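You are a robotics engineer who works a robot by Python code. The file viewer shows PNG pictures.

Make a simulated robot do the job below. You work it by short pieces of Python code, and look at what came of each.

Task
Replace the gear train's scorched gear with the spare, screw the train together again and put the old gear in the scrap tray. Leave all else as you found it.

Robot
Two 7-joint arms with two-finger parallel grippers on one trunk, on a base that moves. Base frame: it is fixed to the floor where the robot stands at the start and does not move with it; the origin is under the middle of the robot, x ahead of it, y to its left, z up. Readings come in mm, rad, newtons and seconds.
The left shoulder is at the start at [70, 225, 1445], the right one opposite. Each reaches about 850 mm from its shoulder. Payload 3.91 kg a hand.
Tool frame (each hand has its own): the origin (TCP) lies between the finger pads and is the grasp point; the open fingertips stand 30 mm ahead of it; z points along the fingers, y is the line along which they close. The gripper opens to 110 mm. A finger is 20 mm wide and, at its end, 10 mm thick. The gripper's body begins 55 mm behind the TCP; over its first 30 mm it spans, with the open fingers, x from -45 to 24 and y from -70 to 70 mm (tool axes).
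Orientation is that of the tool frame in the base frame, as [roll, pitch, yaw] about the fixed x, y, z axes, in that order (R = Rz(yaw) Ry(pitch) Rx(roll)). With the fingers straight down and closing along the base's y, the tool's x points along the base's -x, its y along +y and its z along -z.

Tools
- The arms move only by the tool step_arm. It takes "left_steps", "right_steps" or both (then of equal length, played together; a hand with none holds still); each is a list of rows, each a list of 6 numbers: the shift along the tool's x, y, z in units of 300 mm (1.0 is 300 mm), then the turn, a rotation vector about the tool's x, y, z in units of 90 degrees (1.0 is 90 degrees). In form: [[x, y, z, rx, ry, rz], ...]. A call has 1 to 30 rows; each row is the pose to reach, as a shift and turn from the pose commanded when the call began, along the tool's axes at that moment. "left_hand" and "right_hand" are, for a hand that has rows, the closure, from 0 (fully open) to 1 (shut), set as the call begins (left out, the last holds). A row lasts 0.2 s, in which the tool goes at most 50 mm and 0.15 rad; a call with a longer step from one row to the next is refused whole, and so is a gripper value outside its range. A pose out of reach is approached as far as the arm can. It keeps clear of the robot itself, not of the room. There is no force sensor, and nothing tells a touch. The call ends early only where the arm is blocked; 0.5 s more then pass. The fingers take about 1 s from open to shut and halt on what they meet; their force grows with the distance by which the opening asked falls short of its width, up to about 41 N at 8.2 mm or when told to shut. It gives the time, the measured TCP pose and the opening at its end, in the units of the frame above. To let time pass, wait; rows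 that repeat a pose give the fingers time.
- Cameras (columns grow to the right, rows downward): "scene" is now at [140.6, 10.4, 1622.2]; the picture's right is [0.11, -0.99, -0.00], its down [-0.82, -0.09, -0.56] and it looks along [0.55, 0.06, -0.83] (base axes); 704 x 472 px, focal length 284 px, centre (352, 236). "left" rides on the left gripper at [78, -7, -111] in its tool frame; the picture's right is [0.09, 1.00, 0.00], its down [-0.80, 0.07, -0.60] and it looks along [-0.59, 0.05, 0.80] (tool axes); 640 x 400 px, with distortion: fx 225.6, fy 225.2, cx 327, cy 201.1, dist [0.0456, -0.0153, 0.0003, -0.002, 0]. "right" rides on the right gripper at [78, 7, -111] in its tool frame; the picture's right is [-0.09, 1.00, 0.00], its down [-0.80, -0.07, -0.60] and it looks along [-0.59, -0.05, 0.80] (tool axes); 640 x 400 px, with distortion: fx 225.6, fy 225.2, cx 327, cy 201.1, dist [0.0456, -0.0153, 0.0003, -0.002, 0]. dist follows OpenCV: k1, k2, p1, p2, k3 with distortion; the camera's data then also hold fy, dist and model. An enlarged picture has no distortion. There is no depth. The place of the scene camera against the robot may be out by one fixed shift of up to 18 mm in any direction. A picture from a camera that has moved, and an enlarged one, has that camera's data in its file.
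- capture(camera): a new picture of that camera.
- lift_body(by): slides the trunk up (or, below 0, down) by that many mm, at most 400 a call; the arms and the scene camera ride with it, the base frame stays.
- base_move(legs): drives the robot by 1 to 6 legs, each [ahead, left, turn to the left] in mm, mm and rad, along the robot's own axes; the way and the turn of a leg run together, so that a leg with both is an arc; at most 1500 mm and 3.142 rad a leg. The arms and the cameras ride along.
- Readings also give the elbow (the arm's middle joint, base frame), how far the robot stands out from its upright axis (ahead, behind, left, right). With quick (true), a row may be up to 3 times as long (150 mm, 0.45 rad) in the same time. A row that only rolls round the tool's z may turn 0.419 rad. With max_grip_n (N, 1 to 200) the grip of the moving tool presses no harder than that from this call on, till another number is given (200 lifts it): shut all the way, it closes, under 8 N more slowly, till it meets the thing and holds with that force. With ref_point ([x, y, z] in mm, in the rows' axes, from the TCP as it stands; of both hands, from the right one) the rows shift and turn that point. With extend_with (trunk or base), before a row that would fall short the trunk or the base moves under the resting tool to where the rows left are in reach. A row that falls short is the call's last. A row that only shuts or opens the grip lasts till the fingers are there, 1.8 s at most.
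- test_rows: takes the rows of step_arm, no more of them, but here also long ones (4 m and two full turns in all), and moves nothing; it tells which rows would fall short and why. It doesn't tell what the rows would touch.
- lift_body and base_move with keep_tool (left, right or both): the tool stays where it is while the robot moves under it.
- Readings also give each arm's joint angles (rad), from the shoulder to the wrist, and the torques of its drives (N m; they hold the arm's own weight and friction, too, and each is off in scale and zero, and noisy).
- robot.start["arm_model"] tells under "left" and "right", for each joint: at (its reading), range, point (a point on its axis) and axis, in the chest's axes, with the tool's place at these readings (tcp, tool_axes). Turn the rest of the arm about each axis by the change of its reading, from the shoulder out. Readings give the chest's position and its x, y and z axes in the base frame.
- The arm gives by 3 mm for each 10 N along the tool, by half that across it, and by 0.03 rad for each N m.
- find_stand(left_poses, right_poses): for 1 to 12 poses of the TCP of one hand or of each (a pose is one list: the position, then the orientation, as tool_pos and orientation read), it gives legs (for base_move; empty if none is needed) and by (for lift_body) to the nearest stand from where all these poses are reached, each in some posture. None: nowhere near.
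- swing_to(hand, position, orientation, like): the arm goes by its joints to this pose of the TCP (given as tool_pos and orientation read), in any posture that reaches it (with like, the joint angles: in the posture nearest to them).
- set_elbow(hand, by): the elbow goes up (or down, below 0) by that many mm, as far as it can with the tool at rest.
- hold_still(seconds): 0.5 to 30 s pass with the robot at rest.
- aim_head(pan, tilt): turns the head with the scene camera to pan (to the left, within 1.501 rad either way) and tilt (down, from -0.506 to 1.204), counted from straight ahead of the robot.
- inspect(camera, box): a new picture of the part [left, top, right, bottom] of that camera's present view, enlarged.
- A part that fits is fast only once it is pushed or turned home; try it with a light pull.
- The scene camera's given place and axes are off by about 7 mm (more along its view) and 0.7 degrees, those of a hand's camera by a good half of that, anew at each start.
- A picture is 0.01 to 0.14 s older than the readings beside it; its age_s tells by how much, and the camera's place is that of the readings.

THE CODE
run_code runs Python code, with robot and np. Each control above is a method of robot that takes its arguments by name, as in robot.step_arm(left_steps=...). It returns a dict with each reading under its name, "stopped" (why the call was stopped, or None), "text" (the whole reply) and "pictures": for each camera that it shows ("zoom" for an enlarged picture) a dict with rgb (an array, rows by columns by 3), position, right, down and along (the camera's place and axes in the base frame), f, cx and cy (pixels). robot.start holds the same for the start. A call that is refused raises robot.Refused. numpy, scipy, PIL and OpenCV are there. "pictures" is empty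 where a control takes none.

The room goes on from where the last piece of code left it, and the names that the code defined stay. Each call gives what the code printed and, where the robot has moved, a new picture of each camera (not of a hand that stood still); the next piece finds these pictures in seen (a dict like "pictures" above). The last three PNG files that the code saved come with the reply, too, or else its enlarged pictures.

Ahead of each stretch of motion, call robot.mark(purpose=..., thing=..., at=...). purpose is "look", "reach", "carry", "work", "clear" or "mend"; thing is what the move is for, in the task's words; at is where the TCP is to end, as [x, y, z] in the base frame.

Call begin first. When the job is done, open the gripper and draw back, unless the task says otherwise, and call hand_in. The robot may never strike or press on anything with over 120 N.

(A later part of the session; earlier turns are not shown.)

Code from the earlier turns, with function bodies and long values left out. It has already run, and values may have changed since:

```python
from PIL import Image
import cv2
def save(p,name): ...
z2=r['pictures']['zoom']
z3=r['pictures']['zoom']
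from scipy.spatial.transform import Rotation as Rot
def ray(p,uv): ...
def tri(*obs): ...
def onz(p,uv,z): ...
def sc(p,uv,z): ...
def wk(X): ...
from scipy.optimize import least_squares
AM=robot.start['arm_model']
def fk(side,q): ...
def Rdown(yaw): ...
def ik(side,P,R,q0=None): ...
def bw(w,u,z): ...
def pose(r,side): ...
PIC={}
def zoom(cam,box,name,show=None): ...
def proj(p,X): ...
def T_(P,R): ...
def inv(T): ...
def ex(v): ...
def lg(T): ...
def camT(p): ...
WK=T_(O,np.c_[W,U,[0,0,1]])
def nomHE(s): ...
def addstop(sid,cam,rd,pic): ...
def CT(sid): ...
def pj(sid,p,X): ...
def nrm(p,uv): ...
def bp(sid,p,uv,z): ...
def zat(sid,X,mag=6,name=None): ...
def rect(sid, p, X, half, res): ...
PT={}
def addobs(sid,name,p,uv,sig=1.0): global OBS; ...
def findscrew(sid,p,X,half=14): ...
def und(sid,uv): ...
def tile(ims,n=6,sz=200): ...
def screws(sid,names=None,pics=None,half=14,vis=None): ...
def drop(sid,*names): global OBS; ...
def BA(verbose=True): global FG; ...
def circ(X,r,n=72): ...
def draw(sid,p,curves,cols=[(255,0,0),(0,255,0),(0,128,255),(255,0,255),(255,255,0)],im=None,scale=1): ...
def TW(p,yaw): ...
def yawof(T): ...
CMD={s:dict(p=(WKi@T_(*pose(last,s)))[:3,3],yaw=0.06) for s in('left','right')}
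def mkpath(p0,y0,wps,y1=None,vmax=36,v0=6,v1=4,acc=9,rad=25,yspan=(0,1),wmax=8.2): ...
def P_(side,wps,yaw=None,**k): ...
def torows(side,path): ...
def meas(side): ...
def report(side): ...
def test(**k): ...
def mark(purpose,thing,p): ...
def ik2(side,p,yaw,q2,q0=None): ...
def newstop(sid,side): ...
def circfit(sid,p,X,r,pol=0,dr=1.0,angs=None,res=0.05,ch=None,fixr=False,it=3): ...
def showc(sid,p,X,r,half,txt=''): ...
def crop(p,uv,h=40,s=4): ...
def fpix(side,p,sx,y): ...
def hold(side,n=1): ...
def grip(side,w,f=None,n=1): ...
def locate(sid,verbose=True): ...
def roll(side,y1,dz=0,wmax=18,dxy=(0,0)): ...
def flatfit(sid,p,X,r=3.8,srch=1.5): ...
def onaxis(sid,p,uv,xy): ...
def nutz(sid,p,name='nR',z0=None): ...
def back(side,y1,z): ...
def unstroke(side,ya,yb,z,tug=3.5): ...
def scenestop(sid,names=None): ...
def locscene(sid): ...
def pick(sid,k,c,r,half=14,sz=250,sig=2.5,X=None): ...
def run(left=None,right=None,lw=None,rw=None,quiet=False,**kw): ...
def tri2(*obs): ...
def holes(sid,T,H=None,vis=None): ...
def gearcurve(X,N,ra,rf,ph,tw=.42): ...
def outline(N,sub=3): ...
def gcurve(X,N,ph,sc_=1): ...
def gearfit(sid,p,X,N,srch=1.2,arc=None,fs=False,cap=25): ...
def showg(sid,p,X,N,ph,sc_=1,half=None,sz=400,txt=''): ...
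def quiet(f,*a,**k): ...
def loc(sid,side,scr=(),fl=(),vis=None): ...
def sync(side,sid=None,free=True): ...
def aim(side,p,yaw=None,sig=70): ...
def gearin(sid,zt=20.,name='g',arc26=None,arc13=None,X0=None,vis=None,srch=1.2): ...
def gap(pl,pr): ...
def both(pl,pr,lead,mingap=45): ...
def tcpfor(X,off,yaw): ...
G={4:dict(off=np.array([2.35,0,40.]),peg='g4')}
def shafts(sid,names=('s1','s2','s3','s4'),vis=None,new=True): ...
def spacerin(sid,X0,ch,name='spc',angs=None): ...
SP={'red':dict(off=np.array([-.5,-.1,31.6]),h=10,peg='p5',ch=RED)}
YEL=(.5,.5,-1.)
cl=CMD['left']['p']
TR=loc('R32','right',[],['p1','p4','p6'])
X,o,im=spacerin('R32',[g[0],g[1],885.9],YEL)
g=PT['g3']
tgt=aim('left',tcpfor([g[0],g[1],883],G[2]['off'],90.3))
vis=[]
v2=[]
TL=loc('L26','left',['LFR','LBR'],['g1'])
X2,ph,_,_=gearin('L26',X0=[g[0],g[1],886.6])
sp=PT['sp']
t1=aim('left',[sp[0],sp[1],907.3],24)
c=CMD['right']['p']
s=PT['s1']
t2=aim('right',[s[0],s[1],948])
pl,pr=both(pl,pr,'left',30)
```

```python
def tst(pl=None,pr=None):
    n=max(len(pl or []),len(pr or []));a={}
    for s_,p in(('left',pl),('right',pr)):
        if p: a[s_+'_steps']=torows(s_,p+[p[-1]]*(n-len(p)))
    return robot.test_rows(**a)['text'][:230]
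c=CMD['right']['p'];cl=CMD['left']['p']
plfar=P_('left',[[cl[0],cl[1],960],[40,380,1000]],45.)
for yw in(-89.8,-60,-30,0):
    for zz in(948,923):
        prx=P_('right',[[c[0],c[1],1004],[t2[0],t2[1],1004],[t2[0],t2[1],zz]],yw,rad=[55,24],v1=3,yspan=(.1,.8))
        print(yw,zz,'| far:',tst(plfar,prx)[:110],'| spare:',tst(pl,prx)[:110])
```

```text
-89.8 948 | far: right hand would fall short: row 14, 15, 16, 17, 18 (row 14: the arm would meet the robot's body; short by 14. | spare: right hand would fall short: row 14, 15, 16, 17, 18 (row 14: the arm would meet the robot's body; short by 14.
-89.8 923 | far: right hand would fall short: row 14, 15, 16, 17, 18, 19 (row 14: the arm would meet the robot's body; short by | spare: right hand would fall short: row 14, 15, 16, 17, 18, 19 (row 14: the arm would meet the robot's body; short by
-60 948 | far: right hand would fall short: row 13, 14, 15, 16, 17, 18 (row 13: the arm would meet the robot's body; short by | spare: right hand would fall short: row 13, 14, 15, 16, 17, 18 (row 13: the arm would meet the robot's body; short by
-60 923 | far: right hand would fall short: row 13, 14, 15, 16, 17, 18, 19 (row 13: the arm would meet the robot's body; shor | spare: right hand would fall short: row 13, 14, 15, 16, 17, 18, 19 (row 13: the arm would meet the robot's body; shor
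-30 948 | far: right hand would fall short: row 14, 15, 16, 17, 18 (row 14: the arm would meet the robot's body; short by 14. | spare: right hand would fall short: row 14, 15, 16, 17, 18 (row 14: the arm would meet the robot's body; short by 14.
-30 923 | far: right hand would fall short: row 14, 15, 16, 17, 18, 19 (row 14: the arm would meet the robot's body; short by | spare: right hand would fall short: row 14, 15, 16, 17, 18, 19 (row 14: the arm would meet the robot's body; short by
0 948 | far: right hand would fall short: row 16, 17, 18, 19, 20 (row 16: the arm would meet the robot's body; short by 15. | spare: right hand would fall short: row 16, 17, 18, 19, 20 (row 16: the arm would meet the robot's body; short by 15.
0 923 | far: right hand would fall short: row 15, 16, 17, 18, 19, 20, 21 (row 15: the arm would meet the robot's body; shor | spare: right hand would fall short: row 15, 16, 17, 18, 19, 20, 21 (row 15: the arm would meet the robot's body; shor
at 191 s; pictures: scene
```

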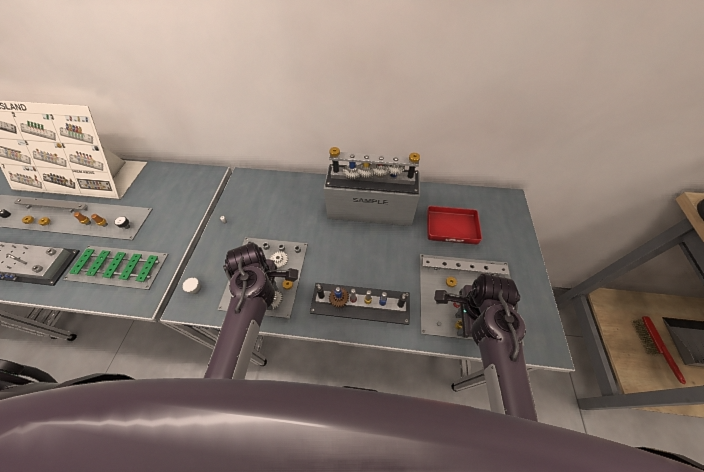

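```python
def ik5(side,p,yaw,q5,dz=0,db=(0,0),q0=None):
    m=AM[side];P=np.array([p[0]+408-db[0],p[1]+20-db[1],p[2]-1445-dz]);R=Rdown(np.radians(yaw))
    q0=np.array([.1,-.1,-.7,1.45,.2,-1.6,2.0]) if q0 is None else q0
    def f(q):
        a,r,_=fk(side,q);return np.r_[a-P,200*Rot.from_matrix(r.T@R).as_rotvec(),100*(q[4]-q5)]
    s=least_squares(f,q0);return s.x,np.linalg.norm(s.fun),fk(side,s.x)[2][3]
print('ok s2',*ik5('right',(-5,22,951),-90,.2))
for i in(11,12,13,14): print('row',i+1,pr[i][0],*ik5('right',pr[i][0],-90,.25))
for dz,db in((0,(0,0)),(-60,(0,0)),(-100,(0,0)),(0,(0,50)),(0,(-50,0))):
    for q5 in(.25,.7,1.1):
        print(dz,db,q5,*[np.round(x,2) for x in ik5('right',(-5,62,923),-90,q5,dz,db)],'| high q6',ik5('right',(-5,62,1020),-90,q5,dz,db)[0][5].round(2))
def pose6(p,yaw): T=WK@TW(p,yaw);return [float(x) for x in np.r_[T[:3,3],Rot.from_matrix(T[:3,:3]).as_euler('xyz')]]
r=robot.find_stand(right_poses=[pose6((-5,62,923),-90),pose6((-5,62,1020),-90)]);print(r['text'])
r=robot.find_stand(right_poses=[pose6((-5,62,923),-90),pose6((-5,62,1020),-90),pose6((270,-260,905),-90)]);print(r['text'])
```

```text
ok s2 [ 0.13 -0.11 -0.7   1.42  0.2  -1.59  2.08] 3.3991594570741014e-13 [ 120.61 -179.77 -291.64]
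row 12 [  -8.9    21.11 1004.  ] [ 0.15 -0.08 -0.74  1.57  0.25 -1.74  2.07] 3.369899620995559e-13 [ 125.47 -187.1  -291.73]
row 13 [  -6.63   42.42 1003.85] [ 0.18 -0.13 -0.77  1.51  0.25 -1.73  2.1 ] 2.66740177946408e-13 [ 134.31 -174.11 -287.76]
row 14 [ -5.12  56.6  998.19] [ 0.2  -0.16 -0.78  1.45  0.25 -1.71  2.11] 2.0977690802957998e-13 [ 139.01 -164.65 -284.74]
row 15 [ -4.48  62.6  983.76] [ 0.2  -0.17 -0.78  1.39  0.25 -1.66  2.11] 3.4683375374290866e-13 [ 139.27 -159.52 -283.53]
0 (0, 0) 0.25 [ 0.19 -0.21 -0.74  1.21  0.25 -1.49  2.09] 0.0 [ 134.72 -150.73 -282.5 ] | high q6 -1.76
0 (0, 0) 0.7 [ 0.18 -0.29 -0.74  1.14  0.7  -1.45  1.66] 0.0 [ 132.51 -126.59 -275.54] | high q6 -1.78
0 (0, 0) 1.1 [ 0.19 -0.46 -0.6   1.01  1.1  -1.29  1.19] 0.0 [ 131.79  -82.99 -255.96] | high q6 -1.83
-60 (0, 0) 0.25 [ 0.2  -0.17 -0.78  1.39  0.25 -1.66  2.11] 0.0 [ 138.66 -160.05 -283.81] | high q6 -1.92
-60 (0, 0) 0.7 [ 0.24 -0.2  -0.87  1.34  0.7  -1.66  1.75] 0.0 [ 147.76 -151.81 -279.27] | high q6 -1.96
-60 (0, 0) 1.1 [ 0.29 -0.25 -0.91  1.24  1.1  -1.66  1.41] 0.0 [ 159.24 -135.13 -270.62] | high q6 -2.05
-100 (0, 0) 0.25 [ 0.22 -0.16 -0.79  1.49  0.25 -1.77  2.13] 0.0 [ 145.42 -162.36 -282.5 ] | high q6 -2.03
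-100 (0, 0) 0.7 [ 0.29 -0.16 -0.92  1.44  0.7  -1.79  1.8 ] 0.0 [ 162.83 -163.25 -277.19] | high q6 -2.08
-100 (0, 0) 1.1 [ 0.38 -0.17 -1.03  1.35  1.1  -1.84  1.5 ] 0.0 [ 184.28 -157.75 -267.36] | high q6 -2.19
0 (0, 50) 0.25 [ 0.11 -0.11 -0.68  1.35  0.25 -1.51  2.01] 0.0 [ 115.77 -179.02 -292.4 ] | high q6 -1.79
0 (0, 50) 0.7 [ 0.12 -0.18 -0.71  1.29  0.7  -1.49  1.6 ] 0.0 [ 117.54 -158.94 -288.19] | high q6 -1.82
0 (0, 50) 1.1 [ 0.14 -0.31 -0.64  1.19  1.1  -1.4   1.16] 0.0 [ 121.18 -123.24 -276.85] | high q6 -1.88
0 (-50, 0) 0.25 [ 0.32 -0.29 -0.63  1.01  0.25 -1.43  2.01] 0.0 [ 170.36 -127.95 -263.97] | high q6 -1.72
0 (-50, 0) 0.7 [ 0.32 -0.4  -0.58  0.92  0.7  -1.36  1.56] 0.0 [ 168.65  -98.52 -251.88] | high q6 -1.73
0 (-50, 0) 1.1 [ 0.4  -0.62 -0.22  0.73  1.1  -1.06  1.02] 0.0 [ 177.2   -46.7  -213.99] | high q6 -1.73
legs: [[75.0, 0.0, 0.0]]
by: 0.0
legs: [[150.0, 0.0, 0.0]]
by: -100.0
at 191 s; pictures: scene
```

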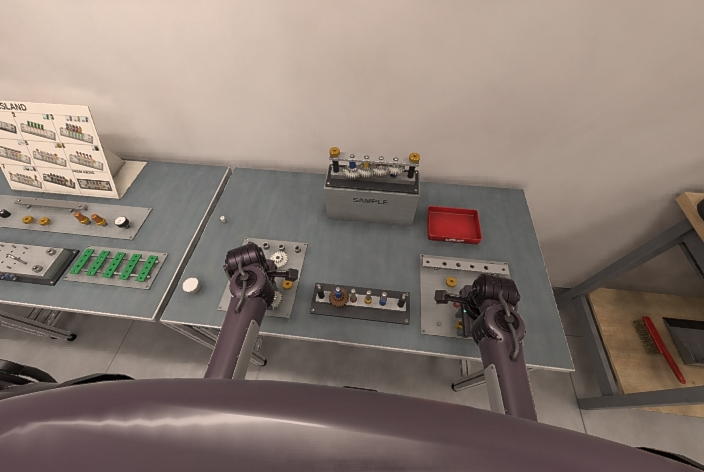

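```python
need={'right':[(-5,62,923),(-5,62,1020),(275,-255,905),(275,-255,970),(-40,-261,905),(-40,-261,1014),(137,-289,903),(-5,-105,980)],
      'left':[(-5,-57,953),(-5,-57,1020),(-5,-17,943),(-26,247,906),(-26,247,1020),(-26,332,1020),(98,261,906),(-6,110,980)]}
for db in((50,0),(65,0),(80,0),(65,10),(80,10),(95,0)):
    out=[]
    for side in need:
        for p in need[side]:
            yw=-90 if side=='right' else 90
            q,e,el=ik5(side,p,yw,.3 if side=='right' else .45,0,db,np.array([.1,0,-.4,1.4,.3,-1.6,1.7]))
            out.append(f"{q[1]:.2f}/{q[3]:.1f}/{q[5]:.2f}"+('' if e<1 else f'X{e:.0f}'))
        out.append('\n       ')
    print(db,' '.join(out))
for p in((275,-255,905),(270,-250,905)):
    for db in(65,80,95):
        q,e,mg=ik('right',np.array([p[0]+408-db,p[1]+20,p[2]-1445]),Rdown(-np.pi/2),np.array([.6,0,0,.6,0,-1.2,1.5]));print(p,db,q,round(e,1))
r=robot.capture(camera='left');save(zoom('left',[400,0,640,150],'base'),'a.png')
```

```text
(50, 0) -0.13/1.4/-1.52 -0.08/1.6/-1.79 -0.03/0.1/-1.03X7 -0.04/0.7/-1.40 -0.05/1.8/-1.44 0.08/2.2/-1.74 -0.02/1.2/-1.45 0.13/1.9/-1.69 
        -0.02/1.6/-1.62 0.02/1.7/-1.82 0.03/1.6/-1.60 -0.08/1.8/-1.45 0.10/2.1/-1.79 0.03/2.0/-1.81 -0.03/1.4/-1.47 0.16/1.9/-1.69 
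       
(65, 0) -0.10/1.4/-1.52 -0.06/1.7/-1.80 -0.04/0.3/-1.14 -0.03/0.8/-1.45 -0.06/1.9/-1.42 0.08/2.2/-1.73 -0.02/1.3/-1.46 0.16/1.9/-1.69 
        0.01/1.6/-1.62 0.05/1.8/-1.82 0.06/1.7/-1.60 -0.10/1.8/-1.44 0.10/2.2/-1.77 0.01/2.1/-1.80 -0.04/1.5/-1.48 0.18/2.0/-1.68 
       
(80, 0) -0.07/1.4/-1.53 -0.04/1.7/-1.80 -0.05/0.6/-1.24 -0.03/0.9/-1.49 -0.07/1.9/-1.40 0.07/2.2/-1.71 -0.02/1.4/-1.47 0.19/2.0/-1.68 
        0.04/1.6/-1.62 0.08/1.8/-1.82 0.09/1.7/-1.59 -0.11/1.9/-1.42 0.09/2.2/-1.75 -0.02/2.1/-1.79 -0.04/1.5/-1.48 0.20/2.0/-1.67 
       
(65, 10) -0.08/1.4/-1.53 -0.04/1.7/-1.80 -0.03/0.3/-1.14 -0.02/0.8/-1.45 -0.07/1.9/-1.42 0.06/2.2/-1.73 -0.02/1.3/-1.46 0.16/1.9/-1.69 
        -0.01/1.6/-1.62 0.03/1.8/-1.82 0.05/1.6/-1.60 -0.08/1.8/-1.44 0.11/2.2/-1.77 0.01/2.1/-1.79 -0.04/1.5/-1.48 0.18/2.0/-1.68 
       
(80, 10) -0.05/1.5/-1.53 -0.01/1.7/-1.81 -0.04/0.6/-1.24 -0.02/0.9/-1.49 -0.09/1.9/-1.40 0.05/2.2/-1.71 -0.02/1.4/-1.47 0.19/2.0/-1.68 
        0.02/1.6/-1.62 0.06/1.8/-1.82 0.08/1.7/-1.60 -0.10/1.9/-1.42 0.11/2.2/-1.75 -0.01/2.1/-1.78 -0.04/1.5/-1.48 0.21/2.0/-1.67 
       
(95, 0) -0.05/1.5/-1.53 -0.01/1.7/-1.81 -0.05/0.7/-1.30 -0.02/1.0/-1.53 -0.08/1.9/-1.38 0.07/2.3/-1.68 -0.02/1.4/-1.47 0.22/2.0/-1.67 
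        0.06/1.7/-1.63 0.10/1.9/-1.82 0.12/1.7/-1.59 -0.14/1.9/-1.40 0.08/2.2/-1.73 -0.05/2.2/-1.77 -0.05/1.6/-1.48 0.23/2.0/-1.66 
       
(275, -255, 905) 65 [ 0.78  0.01  0.01  0.41 -0.   -1.19  1.56] 0.0
(275, -255, 905) 80 [ 0.66  0.01  0.01  0.61 -0.   -1.27  1.55] 0.0
(275, -255, 905) 95 [ 0.57  0.01  0.02  0.75 -0.   -1.32  1.55] 0.0
(270, -250, 905) 65 [ 0.73  0.01  0.01  0.49 -0.   -1.22  1.56] 0.0
(270, -250, 905) 80 [ 0.63  0.01  0.01  0.66 -0.   -1.29  1.56] 0.0
(270, -250, 905) 95 [ 0.54  0.    0.01  0.79  0.   -1.33  1.56] 0.0
at 191 s; pictures: a.png
```

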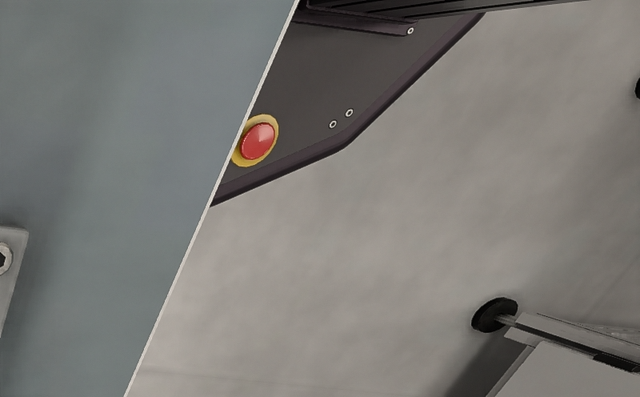

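```python
cl=CMD['left']['p'];c=CMD['right']['p'];s=PT['s1']
pl=P_('left',[[cl[0],cl[1],950],[sp[0]-75,sp[1],950]],24.,rad=20,yspan=(16,1))
pr=P_('right',[[c[0],c[1],1000],[s[0]-75,s[1],1000]],rad=55,v1=6)
pl,pr=both(pl,pr,'left',30)
mark("reach","blue spacer (left hand reaches for the spare gear)",[s[0],s[1],948])
run(left=pl,right=pr)
last=robot.base_move(legs=[[75.,0.,0.]]);print(last['stopped'],last['robot x, y, heading'],last['chest position'])
for s_ in CMD: CMD[s_]['p']=CMD[s_]['p']+[75,0,0];report(s_)
MAP={'left':[],'right':[]}
```

```text
rows 10 15 delay 0 gap 41
left cmd [ 22.98 261.46 950.  ] 24.0 meas-cmd [-0.02 -0.76 -0.4 ] dyaw 0.3 zaxis mrad [-2.58 -4.01] w 43.5 
   q [-0.04 -0.01  0.17  1.66 -0.05 -1.61  0.3 ] tq [ 7.68  2.51 -0.45  8.7   0.03  0.03  0.02]
right cmd [ -80.54   61.96 1000.  ] -89.8 meas-cmd [-0.11  1.29 -0.3 ] dyaw -0.1 zaxis mrad [-1.59 -4.  ] w 36.8 
   q [ 0.08 -0.04 -0.93  1.66  0.2  -1.75  2.3 ] tq [ 6.58 -7.91  0.37  8.13 -0.11  0.   -0.03]
None [354.3, -145.0, 0.288] [360.9, -143.5, 1445.3]
left cmd [ 97.98 261.46 950.  ] 24.0 meas-cmd [ 0.37 -0.72 -1.5 ] dyaw 0.3 zaxis mrad [-2.58 -4.01] w 43.5 
   q [-0.04 -0.01  0.17  1.66 -0.05 -1.61  0.3 ] tq [ 7.52  1.61  0.44  8.52 -0.08  0.   -0.1 ]
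right cmd [  -5.54   61.96 1000.  ] -89.8 meas-cmd [-0.54  0.32 -1.2 ] dyaw -0.04 zaxis mrad [-2.59 -2.01] w 36.8 
   q [ 0.08 -0.04 -0.93  1.67  0.2  -1.75  2.3 ] tq [ 6.54 -8.09  0.05  8.21  0.01 -0.19  0.05]
at 197 s; pictures: scene, right, left
```

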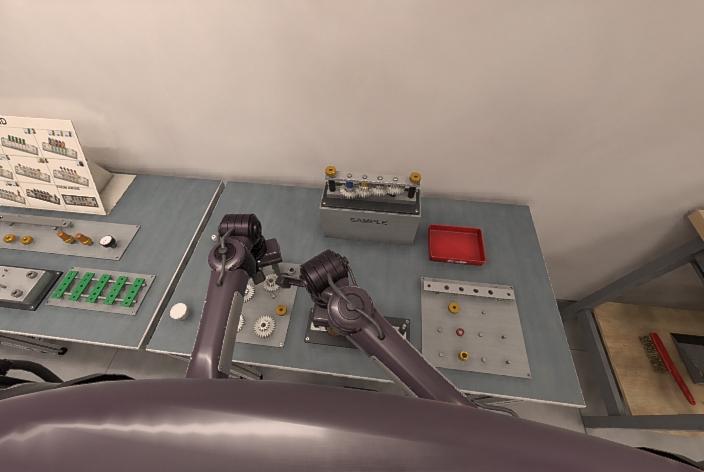

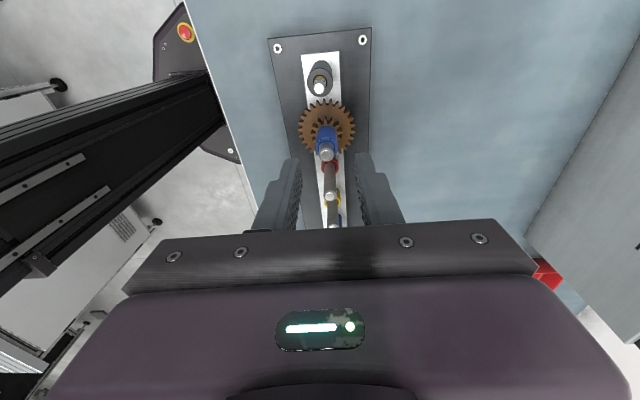

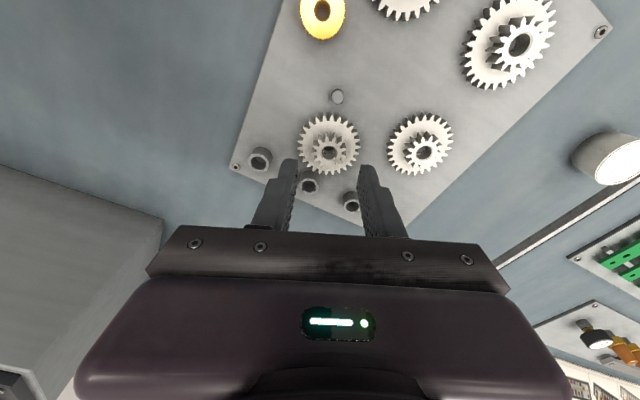

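```python
vis=[];TL=loc('L27','left',['LBR','LFL'],['g1'],vis);TR=loc('R33','right',['TFL','TBL'],['s1','s2'],vis)
v2=[];gearin('L27',X0=sp,vis=v2)
for uv in((259,160),(309,186),(351,205)): print('socket',und('L27',uv)(878))
Image.fromarray(tile(vis+v2,7,160)).save('a.png')
sync('left','L27',False);sync('right','R33',False)
pl=P_('left',[[sp[0],sp[1],907.3]],23.8,vmax=14,v1=3,acc=5);pr=P_('right',[[s[0],s[1],948]],vmax=16,v1=3,acc=5)
print(gap(pl,pr),tst(pl,pr))
```

```text
L27 tcp [ 99.9  261.78 948.41] yaw 24.36 z [-2.65 -3.35] n 3 bad [] res 0.19 vs read [ 1.55  1.04 -0.09]
   used ['LBR', 'LFL', 'g1']
R33 tcp [ -4.11  62.05 998.6 ] yaw -89.82 z [-3.18 -2.32] n 4 bad [] res 0.32 vs read [ 1.98 -0.23 -0.2 ]
   used ['TFL', 'TBL', 's1', 's2']
wheel [ 97.91 261.38 874.5 ] 10.22 1.0 in tool [ 1.7   0.59 73.91] | pinion [ 97.85 261.31 886.6 ] 24.21 0.54 [ 1.83  0.53 61.81]
socket [137.88 211.97 878.  ]
socket [140.48 263.45 878.  ]
socket [139.87 311.92 878.  ]
37 every row is in reach
at 197 s; pictures: scene, a.png
```

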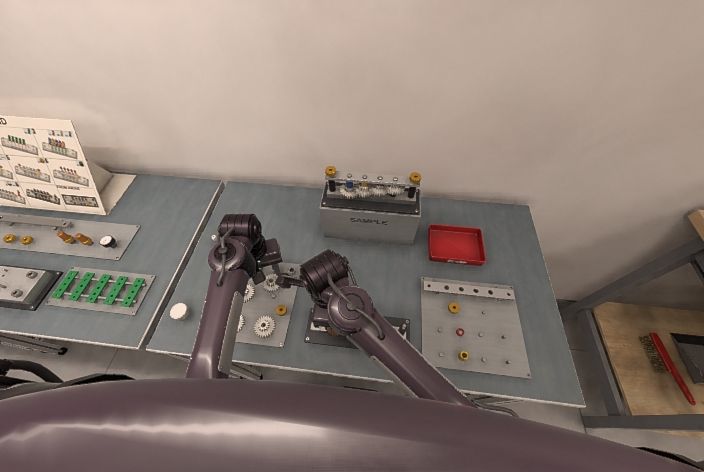

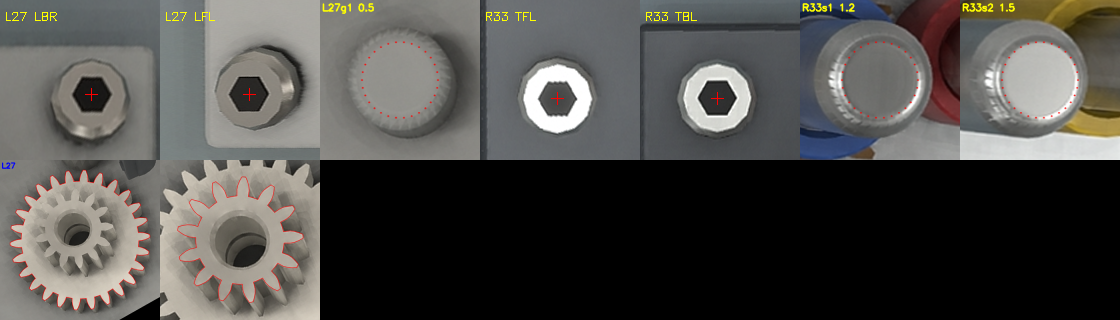

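```python
pl=P_('left',[[sp[0]+.8,sp[1],907.3]],23.8,vmax=14,v1=3,acc=5);pr=P_('right',[[s[0]+.8,s[1],948]],vmax=16,v1=3,acc=5)
run(left=pl,right=pr)
vis=[];TL=loc('L28','left',['LBR','LFL'],['g1'],vis);TR=loc('R34','right',['TFL','TBL'],['s1','s2'],vis)
v2=[];gearin('L28',X0=sp,vis=v2)
BLU=(-.8,-.2,1.);X,o,im=spacerin('R34',[s[0],s[1],933.7],BLU)
Image.fromarray(np.hstack([cv2.resize(v2[0],(397,397)),im])).save('a.png')
```

```text
left cmd [ 98.78 261.46 907.3 ] 23.8 meas-cmd [-2.68 -0.56  1.  ] dyaw 0.5 zaxis mrad [-2.58 -4.01] w 43.5 
   q [-0.04 -0.01  0.16  1.54 -0.04 -1.5   0.3 ] tq [ 8.04  1.62  0.29  8.47 -0.06 -0.01 -0.02]
right cmd [ -4.74  61.96 948.  ] -89.8 meas-cmd [-5.17 -0.94  1.9 ] dyaw -0.04 zaxis mrad [-0.59 -2.  ] w 36.8 
   q [ 0.05 -0.05 -0.92  1.53  0.21 -1.61  2.28] tq [ 7.34 -8.87 -0.06  8.07 -0.09 -0.04  0.  ]
L28 tcp [ 95.66 261.22 908.27] yaw 24.31 z [-2.65 -3.9 ] n 2 bad [] res 0.23 vs read [-0.43  0.32 -0.03]
   used ['LBR', 'g1']
R34 tcp [ -8.81  61.07 949.03] yaw -89.81 z [-1.51 -2.64] n 3 bad [] res 0.24 vs read [ 1.1   0.04 -0.87]
   used ['TFL', 'TBL', 's1']
wheel [ 98.11 261.38 874.5 ] 10.14 0.95 in tool [-2.43 -0.78 33.76] | pinion [ 98.43 262.49 886.6 ] 17.76 0.17 [-3.13  0.07 21.66]
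spacer [ -5.53  61.79 933.7 ] 9.21 0.78 in tool [ 0.76  3.31 15.32]
at 199 s; pictures: scene, right, left, a.png
```

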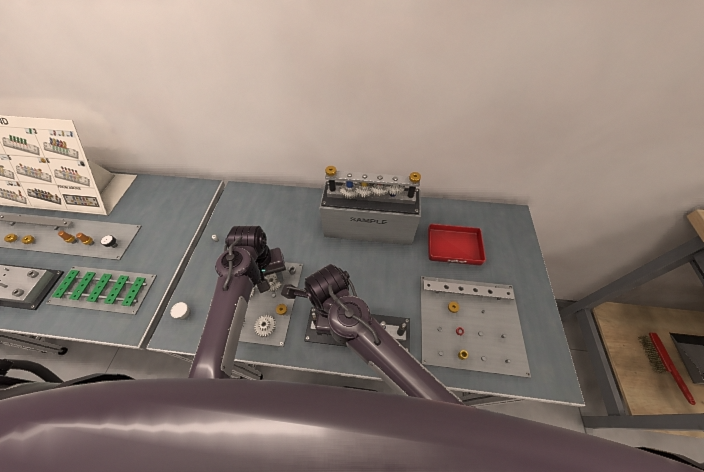

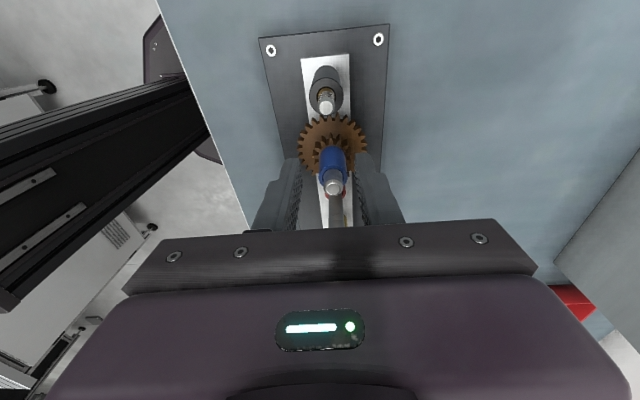

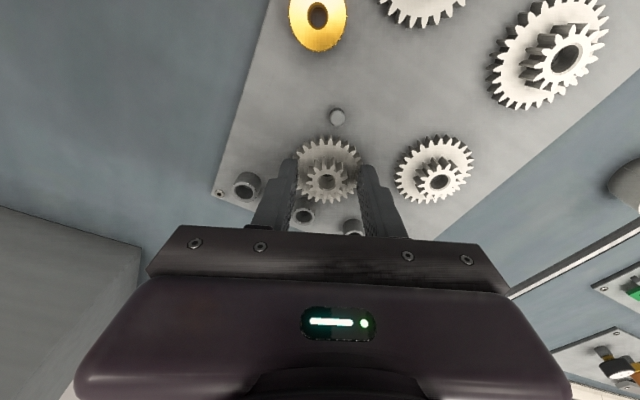

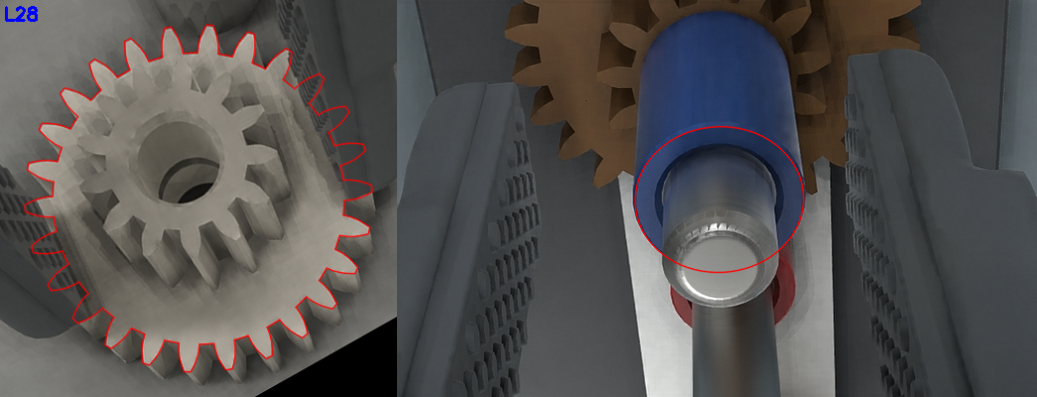

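```python
sync('left','L28');sync('right','R34');c=CMD['right']['p']
run(right=P_('right',[[c[0]+2.7,c[1]+.3,948.5]],v0=2,v1=2),quiet=True)
run(right=hold('right'),rw=0,max_grip_n=22)
TR=loc('R35','right',['TFL','TBL'],['s1']);X,o,im=spacerin('R35',[s[0],s[1],933.7],BLU)
SP['blue']=dict(off=np.array([o[0],-.1,o[2]+30]),h=30,peg='p4',ch=BLU)
assert abs(TR[0,3]-s[0])<1.6
sync('right','R35');g=PT['p4'];c=CMD['right']['p']
tgt=aim('right',tcpfor([g[0],g[1],880],SP['blue']['off'],-89.8))
pr=P_('right',[[c[0],c[1],1020],[tgt[0],tgt[1],1016],tgt],rad=[16,45],v0=3,acc=7)
mark("carry","blue spacer, to a peg",tcpfor([g[0],g[1],866],SP['blue']['off'],-89.8))
run(right=pr)
vis=[];TR=loc('R36','right',['RFL','RBL','TFR','TBR'],['p1','p6'],vis)
X,o,im=spacerin('R36',(TR@np.r_[SP['blue']['off']-[0,0,30],1])[:3],BLU);print(g)
Image.fromarray(tile(vis,9,130)).save('a.png');Image.fromarray(im).save('b.png')
```

```text
right cmd [ -6.11  61.37 948.5 ] -89.8 meas-cmd [1.08 0.6  1.1 ] dyaw -0.1 zaxis mrad [ 2.6 -7. ] w 17.5 
   q [ 0.06 -0.05 -0.92  1.52  0.21 -1.61  2.28] tq [ 6.99 -8.41  0.04  8.06 -0.05 -0.01  0.01]
R35 tcp [ -5.4   61.52 949.5 ] yaw -89.84 z [ 1.75 -7.36] n 3 bad [] res 0.25 vs read [-0.36 -0.45 -0.1 ]
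   used ['TFL', 'TBL', 's1']
spacer [ -5.48  61.84 933.7 ] 9.51 0.53 in tool [ 0.44 -0.11 15.79]
right cmd [  20.65 -209.44  926.29] -89.8 meas-cmd [1.33 1.98 0.11] dyaw -0.04 zaxis mrad [-0.4 -3. ] w 17.5 
   q [-0.29  0.04 -0.16  1.82  0.17 -1.53  1.57] tq [ 5.41 -0.98 -0.01  8.   -0.01 -0.09  0.01]
R36 tcp [  21.35 -207.91  926.83] yaw -89.8 z [ 0.2  -2.88] n 5 bad [] res 0.14 vs read [-0.63 -0.45  0.43]
   used ['RFL', 'RBL', 'TFR', 'TBR', 'p1']
spacer [  21.23 -207.72  911.03] 9.23 0.88 in tool [ 0.24 -0.12 15.79]
[  20.19 -209.07  870.89]
at 206 s; pictures: scene, right, a.png, b.png
```

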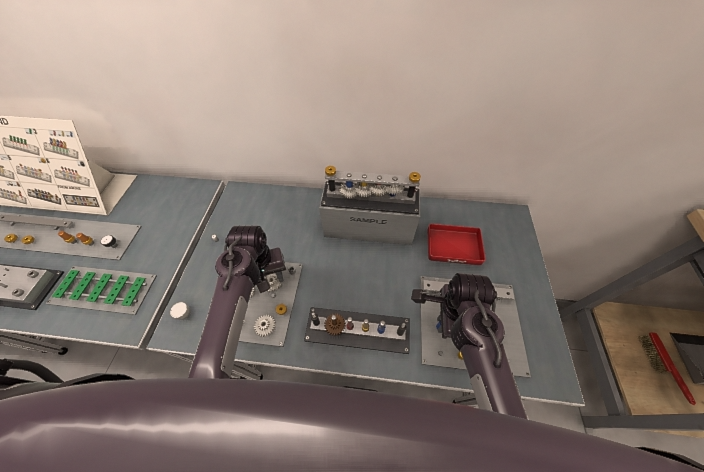

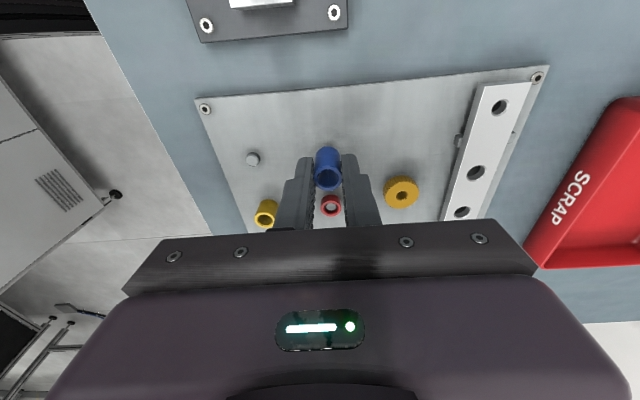

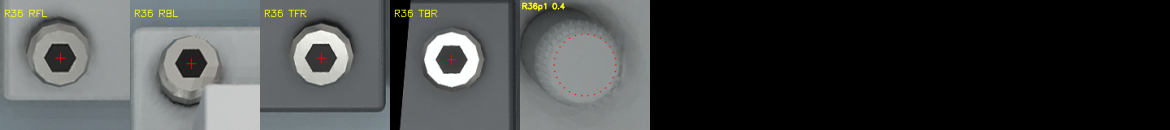

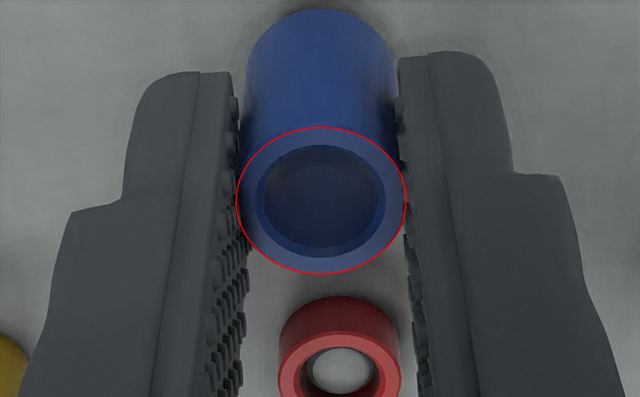

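```python
sync('right','R36');c=CMD['right']['p']
run(right=P_('right',[[c[0]-.8,c[1]-1.0,c[2]-5],[c[0]-.8,c[1]-1.0,910.8]],vmax=5,v0=4,v1=2.5,acc=3,rad=2))
TR=loc('R37','right',['RFL','RBL','TFR','TBR'],[]);X,o,im=spacerin('R37',(TR@np.r_[SP['blue']['off']-[0,0,30],1])[:3],BLU)
assert TR[2,3]<913
run(right=hold('right'),rw=44,quiet=True)
TR=loc('R38','right',['RFL','RBL','TFR','TBR'],[]);X,o,im=spacerin('R38',[g[0],g[1],895.9],BLU);SP['blue']['X']=X
sync('right','R38');c=CMD['right']['p'];s=PT['s1'];t2=aim('right',[s[0],s[1],924.5]);print(t2)
mark("reach","scorched gear",[s[0],s[1],924])
run(right=P_('right',[[c[0],c[1],1000],[t2[0],t2[1],1000],t2],rad=[45,22],v1=3))
vis=[];TR=loc('R39','right',['TFL','TBL'],['s1'],vis);v2=[];gearin('R39',X0=[s[0],s[1],903.8],vis=v2)
Image.fromarray(np.hstack([cv2.resize(v2[0],(397,397)),im])).save('a.png')
```

```text
right cmd [  20.55 -208.91  910.8 ] -89.8 meas-cmd [-0.51 -0.16  0.  ] dyaw -0.04 zaxis mrad [-0.4 -2. ] w 17.5 
   q [-0.29  0.03 -0.15  1.78  0.16 -1.49  1.56] tq [ 4.58 -1.51 -0.15  8.23 -0.05  0.    0.02]
R37 tcp [  19.99 -209.85  912.06] yaw -89.77 z [ 0.34 -2.13] n 4 bad [] res 0.11 vs read [-0.05 -0.78  1.26]
   used ['RFL', 'RBL', 'TFR', 'TBR']
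spacer [  19.85 -209.33  896.27] 9.48 0.77 in tool [ 0.55 -0.14 15.79]
R38 tcp [  19.47 -209.69  911.02] yaw -89.77 z [-1.06 -3.04] n 4 bad [] res 0.13 vs read [-0.5  -0.74  0.62]
   used ['RFL', 'RBL', 'TFR', 'TBR']
spacer [  19.3  -208.52  895.9 ] 9.44 1.0 in tool [ 1.21 -0.15 15.12]
[ -5.56  62.79 925.75]
right cmd [ -5.56  62.79 925.75] -89.8 meas-cmd [ 1.29  1.04 -2.15] dyaw -0.04 zaxis mrad [-1.58 -3.  ] w 44.3 
   q [ 0.05 -0.08 -0.91  1.44  0.27 -1.53  2.21] tq [ 6.61 -8.35 -0.1   8.32 -0.03 -0.19  0.  ]
R39 tcp [ -4.82  63.88 923.69] yaw -89.79 z [-2.52 -2.89] n 3 bad [] res 0.14 vs read [-0.56  0.06  0.09]
   used ['TFL', 'TBL', 's1']
wheel [ -5.58  62.05 891.7 ] 7.06 0.45 in tool [-1.74 -0.68 32.  ] | pinion [ -5.56  62.13 903.8 ] 7.01 0.27 [-1.69 -0.69 19.9 ]
at 212 s; pictures: scene, right, a.png
```

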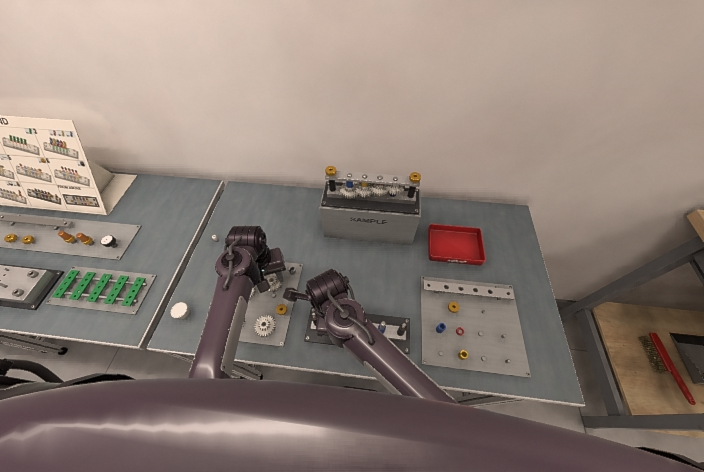

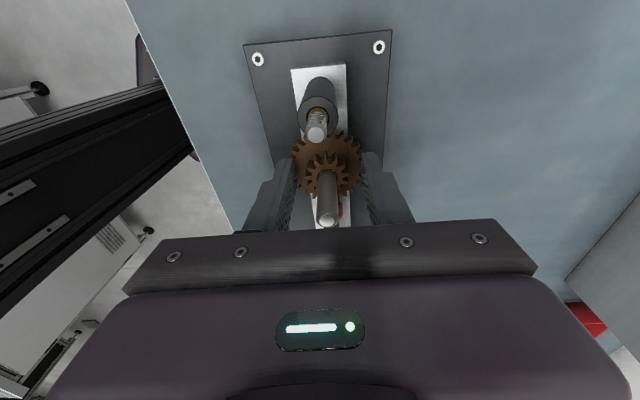

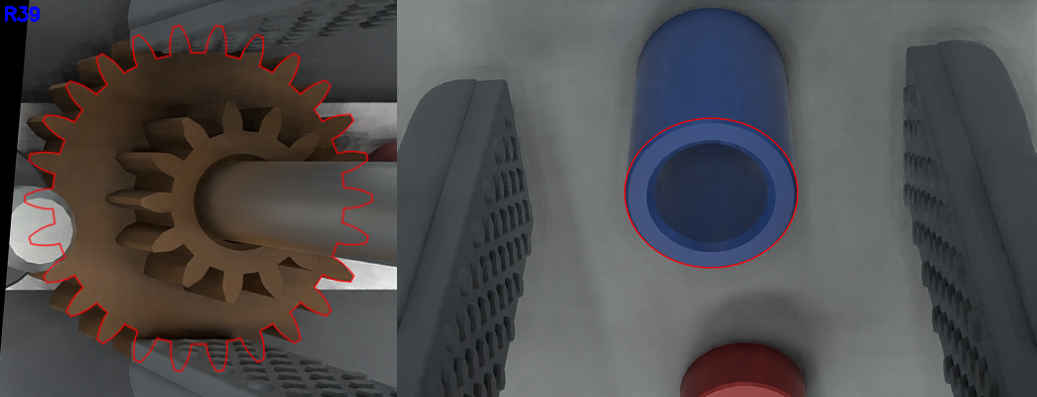

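```python
TL=loc('L29','left',['LBR'],['g1']);gearin('L29',X0=sp)
scenestop('S4');screws('S4',['TFR','TBR','RFL','RFR','RBL','RBR','LFL'],half=10);locscene('S4')
p=zoom('scene',[380,170,530,271],'S4tray','a.png')
```

```text
L29 tcp [ 95.76 261.5  908.48] yaw 24.31 z [-2.01 -4.25] n 2 bad [] res 0.19 vs read [0.21 0.34 0.48]
   used ['LBR', 'g1']
wheel [ 98.02 261.35 874.5 ] 10.15 0.97 in tool [-2.12 -0.96 33.97] | pinion [ 97.87 261.35 886.6 ] 23.79 0.29 [-1.94 -0.94 21.87]
S4 [('TFR', [-0.4, 0.2]), ('TBR', [-0.3, 0.1]), ('RFL', [-0.5, 0.0]), ('RFR', [-0.5, -0.3]), ('RBL', [-0.4, 0.2]), ('RBR', [-0.4, 0.0])]
S4 res [0.2 0.1 0.  0.4 0.1 0.1 0.6 0.1 0.3 0.  0.3 0.3]
at 212 s; pictures: a.png
```

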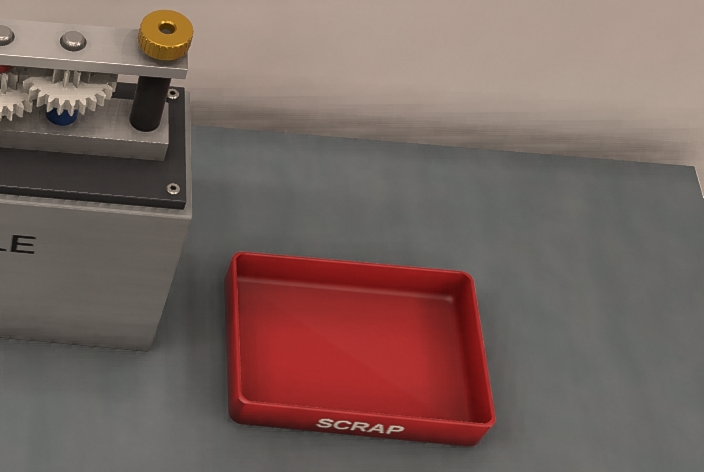

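```python
p=PIC['S4tray']
for a_,b_ in(((236,253),(111,62)),((472,273),(270,42)),((495,424),(315,122)),((238,401),(143,146))): print('rim',tri2(('S4',p,a_),('S0',z3,b_)),bp('S4',p,a_,892))
print('floor',tri2(('S4',p,(452,297)),('R17',PIC['R17rail'],(495,333))),'foot',bp('S4',p,(152,349),862),'screw',tri2(('S4',p,(173,188)),('S0',z2,(602,266))))
sync('left','L29');sync('right','R39');c=CMD['left']['p']
mark("reach","scorched gear and spare gear",[s[0],s[1],924])
run(left=P_('left',[[c[0]+1.6,c[1],906.4]],23.5,v0=2,v1=1.5),quiet=True)
run(left=hold('left'),right=hold('right'),lw=0,rw=0,max_grip_n=28)
TL=loc('L30','left',['LBR'],['g1']);v2=[];X2,ph,_,_=gearin('L30',X0=sp,vis=v2)
TR=loc('R40','right',['TFL','TBL'],['s1']);gearin('R40',X0=[s[0],s[1],903.8],vis=v2)
Image.fromarray(tile(v2,4,280)).save('a.png')
```

```text
rim (array([ 345.72, -189.64,  886.07]), [1.0, 1.0]) [ 340.55 -189.01  892.  ]
rim (array([ 345.4 , -347.12,  887.15]), [0.1, 0.1]) [ 341.79 -344.87  892.  ]
rim (array([ 227.5 , -344.95,  890.91]), [0.2, 0.2]) [ 226.73 -344.65  892.  ]
rim (array([ 230.21, -186.76,  885.32]), [2.1, 2.1]) [ 224.95 -186.87  892.  ]
floor (array([ 337.68, -340.26,  867.68]), [0.6, 0.6]) foot [ 276.48 -137.91  862.  ] screw (array([ 287.29, -123.73, 1019.72]), [0.1, 0.1])
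left cmd [ 97.36 261.5  906.4 ] 23.5 meas-cmd [ 0.11 -1.23 -0.5 ] dyaw 0.28 zaxis mrad [ 0.13 -2.78] w 28.5 
   q [-0.03 -0.    0.16  1.53 -0.04 -1.49  0.3 ] tq [ 7.85  2.19 -0.02  8.72  0.03  0.1  -0.02]
right cmd [ -4.82  63.88 923.69] -89.8 meas-cmd [-0.12  1.5   1.01] dyaw -0.04 zaxis mrad [-3.59 -2.01] w 28.6 
   q [ 0.05 -0.08 -0.91  1.44  0.27 -1.53  2.21] tq [ 6.29 -8.22  0.42  7.67 -0.09  0.   -0.05]
L30 tcp [ 97.56 261.16 906.82] yaw 23.79 z [ 0.73 -2.97] n 2 bad [] res 0.26 vs read [0.08 0.89 0.92]
   used ['LBR', 'g1']
wheel [ 98.44 261.38 874.5 ] 10.13 0.97 in tool [-0.92 -0.06 32.32] | pinion [ 99.31 262.29 886.6 ] 17.6 0.16 [-2.07  0.39 20.22]
R40 tcp [ -5.83  64.19 924.95] yaw -89.78 z [10.47 -1.96] n 3 bad [] res 0.66 vs read [-0.88 -1.19  0.25]
   used ['TFL', 'TBL', 's1']
wheel [ -5.67  61.95 891.7 ] 5.88 0.39 in tool [-2.18 -0.2  33.26] | pinion [ -5.64  61.9  903.8 ] 5.72 0.21 [-2.25 -0.04 21.16]
at 215 s; pictures: scene, right, left, a.png
```

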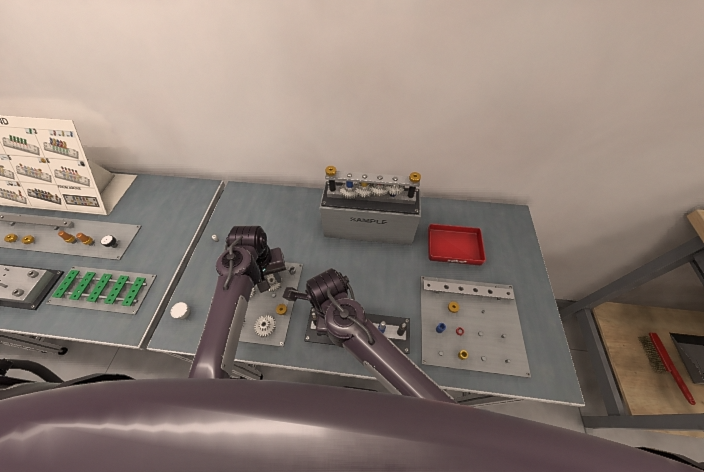

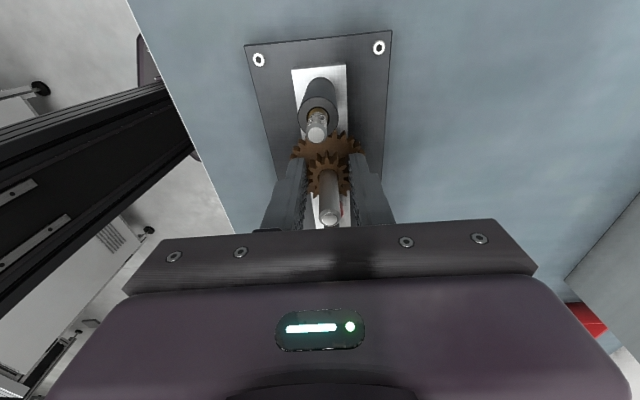

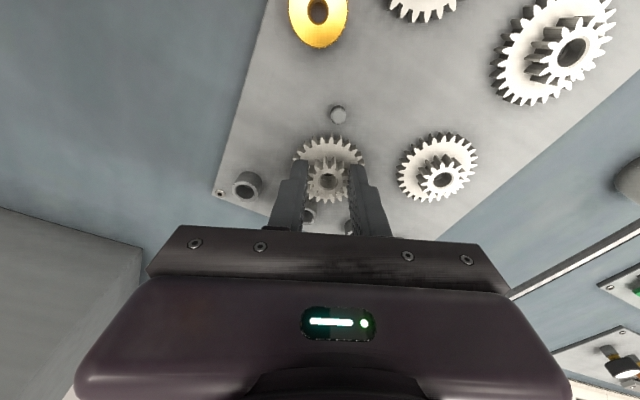

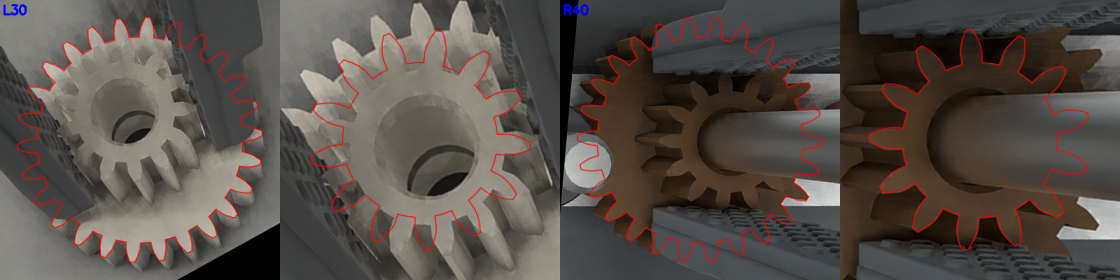

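```python
drop('R40','s1');locate('R40')
G[1]=dict(off=np.array([-.92,-.06,40.3]))
sync('left','L30');c=CMD['right']['p'];TRAY=np.array([278.,-280.])
pr=P_('right',[[c[0],c[1],1022],[TRAY[0]-15,TRAY[1],985],[TRAY[0],TRAY[1],945],[TRAY[0],TRAY[1],912]],rad=[18,35,15],v0=3,acc=7)
c=CMD['left']['p'];s=PT['s1'];tgt=tcpfor([s[0],s[1],957],G[1]['off'],90.)
pl=P_('left',[[c[0],c[1],1022],[tgt[0],tgt[1],1022],tgt],89.8,rad=[45,18],v0=3,v1=3,acc=7,yspan=(30,-22))
pl,pr=both(pl,pr,'right',40)
mark("carry","scorched gear, to the scrap tray (left hand brings the spare to its shaft)",[TRAY[0],TRAY[1],905])
run(left=pl,right=pr)
vis=[];TL=loc('L31','left',['TFL','TBL','TFR','TBR'],['s2','s3','s4'],vis);v2=[];X2,ph,_,_=gearin('L31',X0=(TL@[-.92,0,20.2,1])[:3],vis=v2);print(s)
Image.fromarray(tile(vis+v2,7,160)).save('a.png')
```

```text
R40 tcp [ -4.95  64.22 924.66] yaw -89.79 z [-3.64 -2.5 ] n 2 bad [] res 0.15 vs read [ 0.   -1.16 -0.04]
Traceback (most recent call last):
  File "code75", line 8, in <module>
    pl,pr=both(pl,pr,'right',40)
          ~~~~^^^^^^^^^^^^^^^^^^
  File "code53", line 13, in both
    raise RuntimeError('no gap')
RuntimeError: no gap
at 215 s; pictures: none, as the robot has not moved
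```

```python
print(gap(pl[:1],pr[:1]))
pl,pr=both(pl,pr,'right',30)
mark("carry","scorched gear, to the scrap tray (left hand brings the spare to its shaft)",[TRAY[0],TRAY[1],905])
run(left=pl,right=pr)
vis=[];TL=loc('L31','left',['TFL','TBL','TFR','TBR'],['s2','s3','s4'],vis);v2=[];X2,ph,_,_=gearin('L31',X0=(TL@[-.92,0,20.2,1])[:3],vis=v2);print(s)
Image.fromarray(tile(vis+v2,7,160)).save('a.png')
```

```text
28
Traceback (most recent call last):
  File "code76", line 3, in <module>
    pl,pr=both(pl,pr,'right',30)
          ~~~~^^^^^^^^^^^^^^^^^^
  File "code53", line 13, in both
    raise RuntimeError('no gap')
RuntimeError: no gap
at 215 s; pictures: none, as the robot has not moved
```

```python
pl,pr=both(pl,pr,'right',27)
pl=hold('left',2)+pl if len(pl)<=26 else pl
print(gap(pl,pr),len(pl))
mark("carry","scorched gear, to the scrap tray (left hand brings the spare to its shaft)",[TRAY[0],TRAY[1],905])
run(left=pl,right=pr)
vis=[];TL=loc('L31','left',['TFL','TBL','TFR','TBR'],['s2','s3','s4'],vis);v2=[];X2,ph,_,_=gearin('L31',X0=(TL@[-.92,0,20.2,1])[:3],vis=v2);print(s)
Image.fromarray(tile(vis+v2,7,160)).save('a.png')
```

```text
rows 20 26 delay 4 gap 29
29 22
left cmd [ -5.6   61.04 997.3 ] 89.8 meas-cmd [ 1.43 -0.38  0.  ] dyaw 0.1 zaxis mrad [-2.6 -3. ] w 28.5 
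   q [-0.16  0.22 -0.66  1.99  0.49 -1.74  1.77] tq [ 4.37 -1.27  0.83  8.99  0.01  0.14 -0.03]
right cmd [ 278. -280.  912.] -89.8 meas-cmd [ 1.   -3.74  0.4 ] dyaw -0.04 zaxis mrad [-3.59 -2.01] w 28.6 
   q [ 0.69  0.04  0.06  0.58  0.05 -1.28  1.45] tq [17.98 -0.21 -0.11  7.88 -0.07 -0.16 -0.01]
L31 tcp [ -4.62  61.31 997.29] yaw 89.91 z [-2.9  -2.61] n 2 bad [] res 0.29 vs read [-0.45  0.64 -0.01]
   used ['s2', 's3']
wheel [ -4.67  62.18 964.99] 7.02 0.73 in tool [-0.96 -0.05 32.3 ] | pinion [ -5.69  63.05 977.09] 27.0 0.1 [-1.79  1.01 20.2 ]
[ -5.54  61.96 946.96]
at 221 s; pictures: scene, right, left, a.png
```

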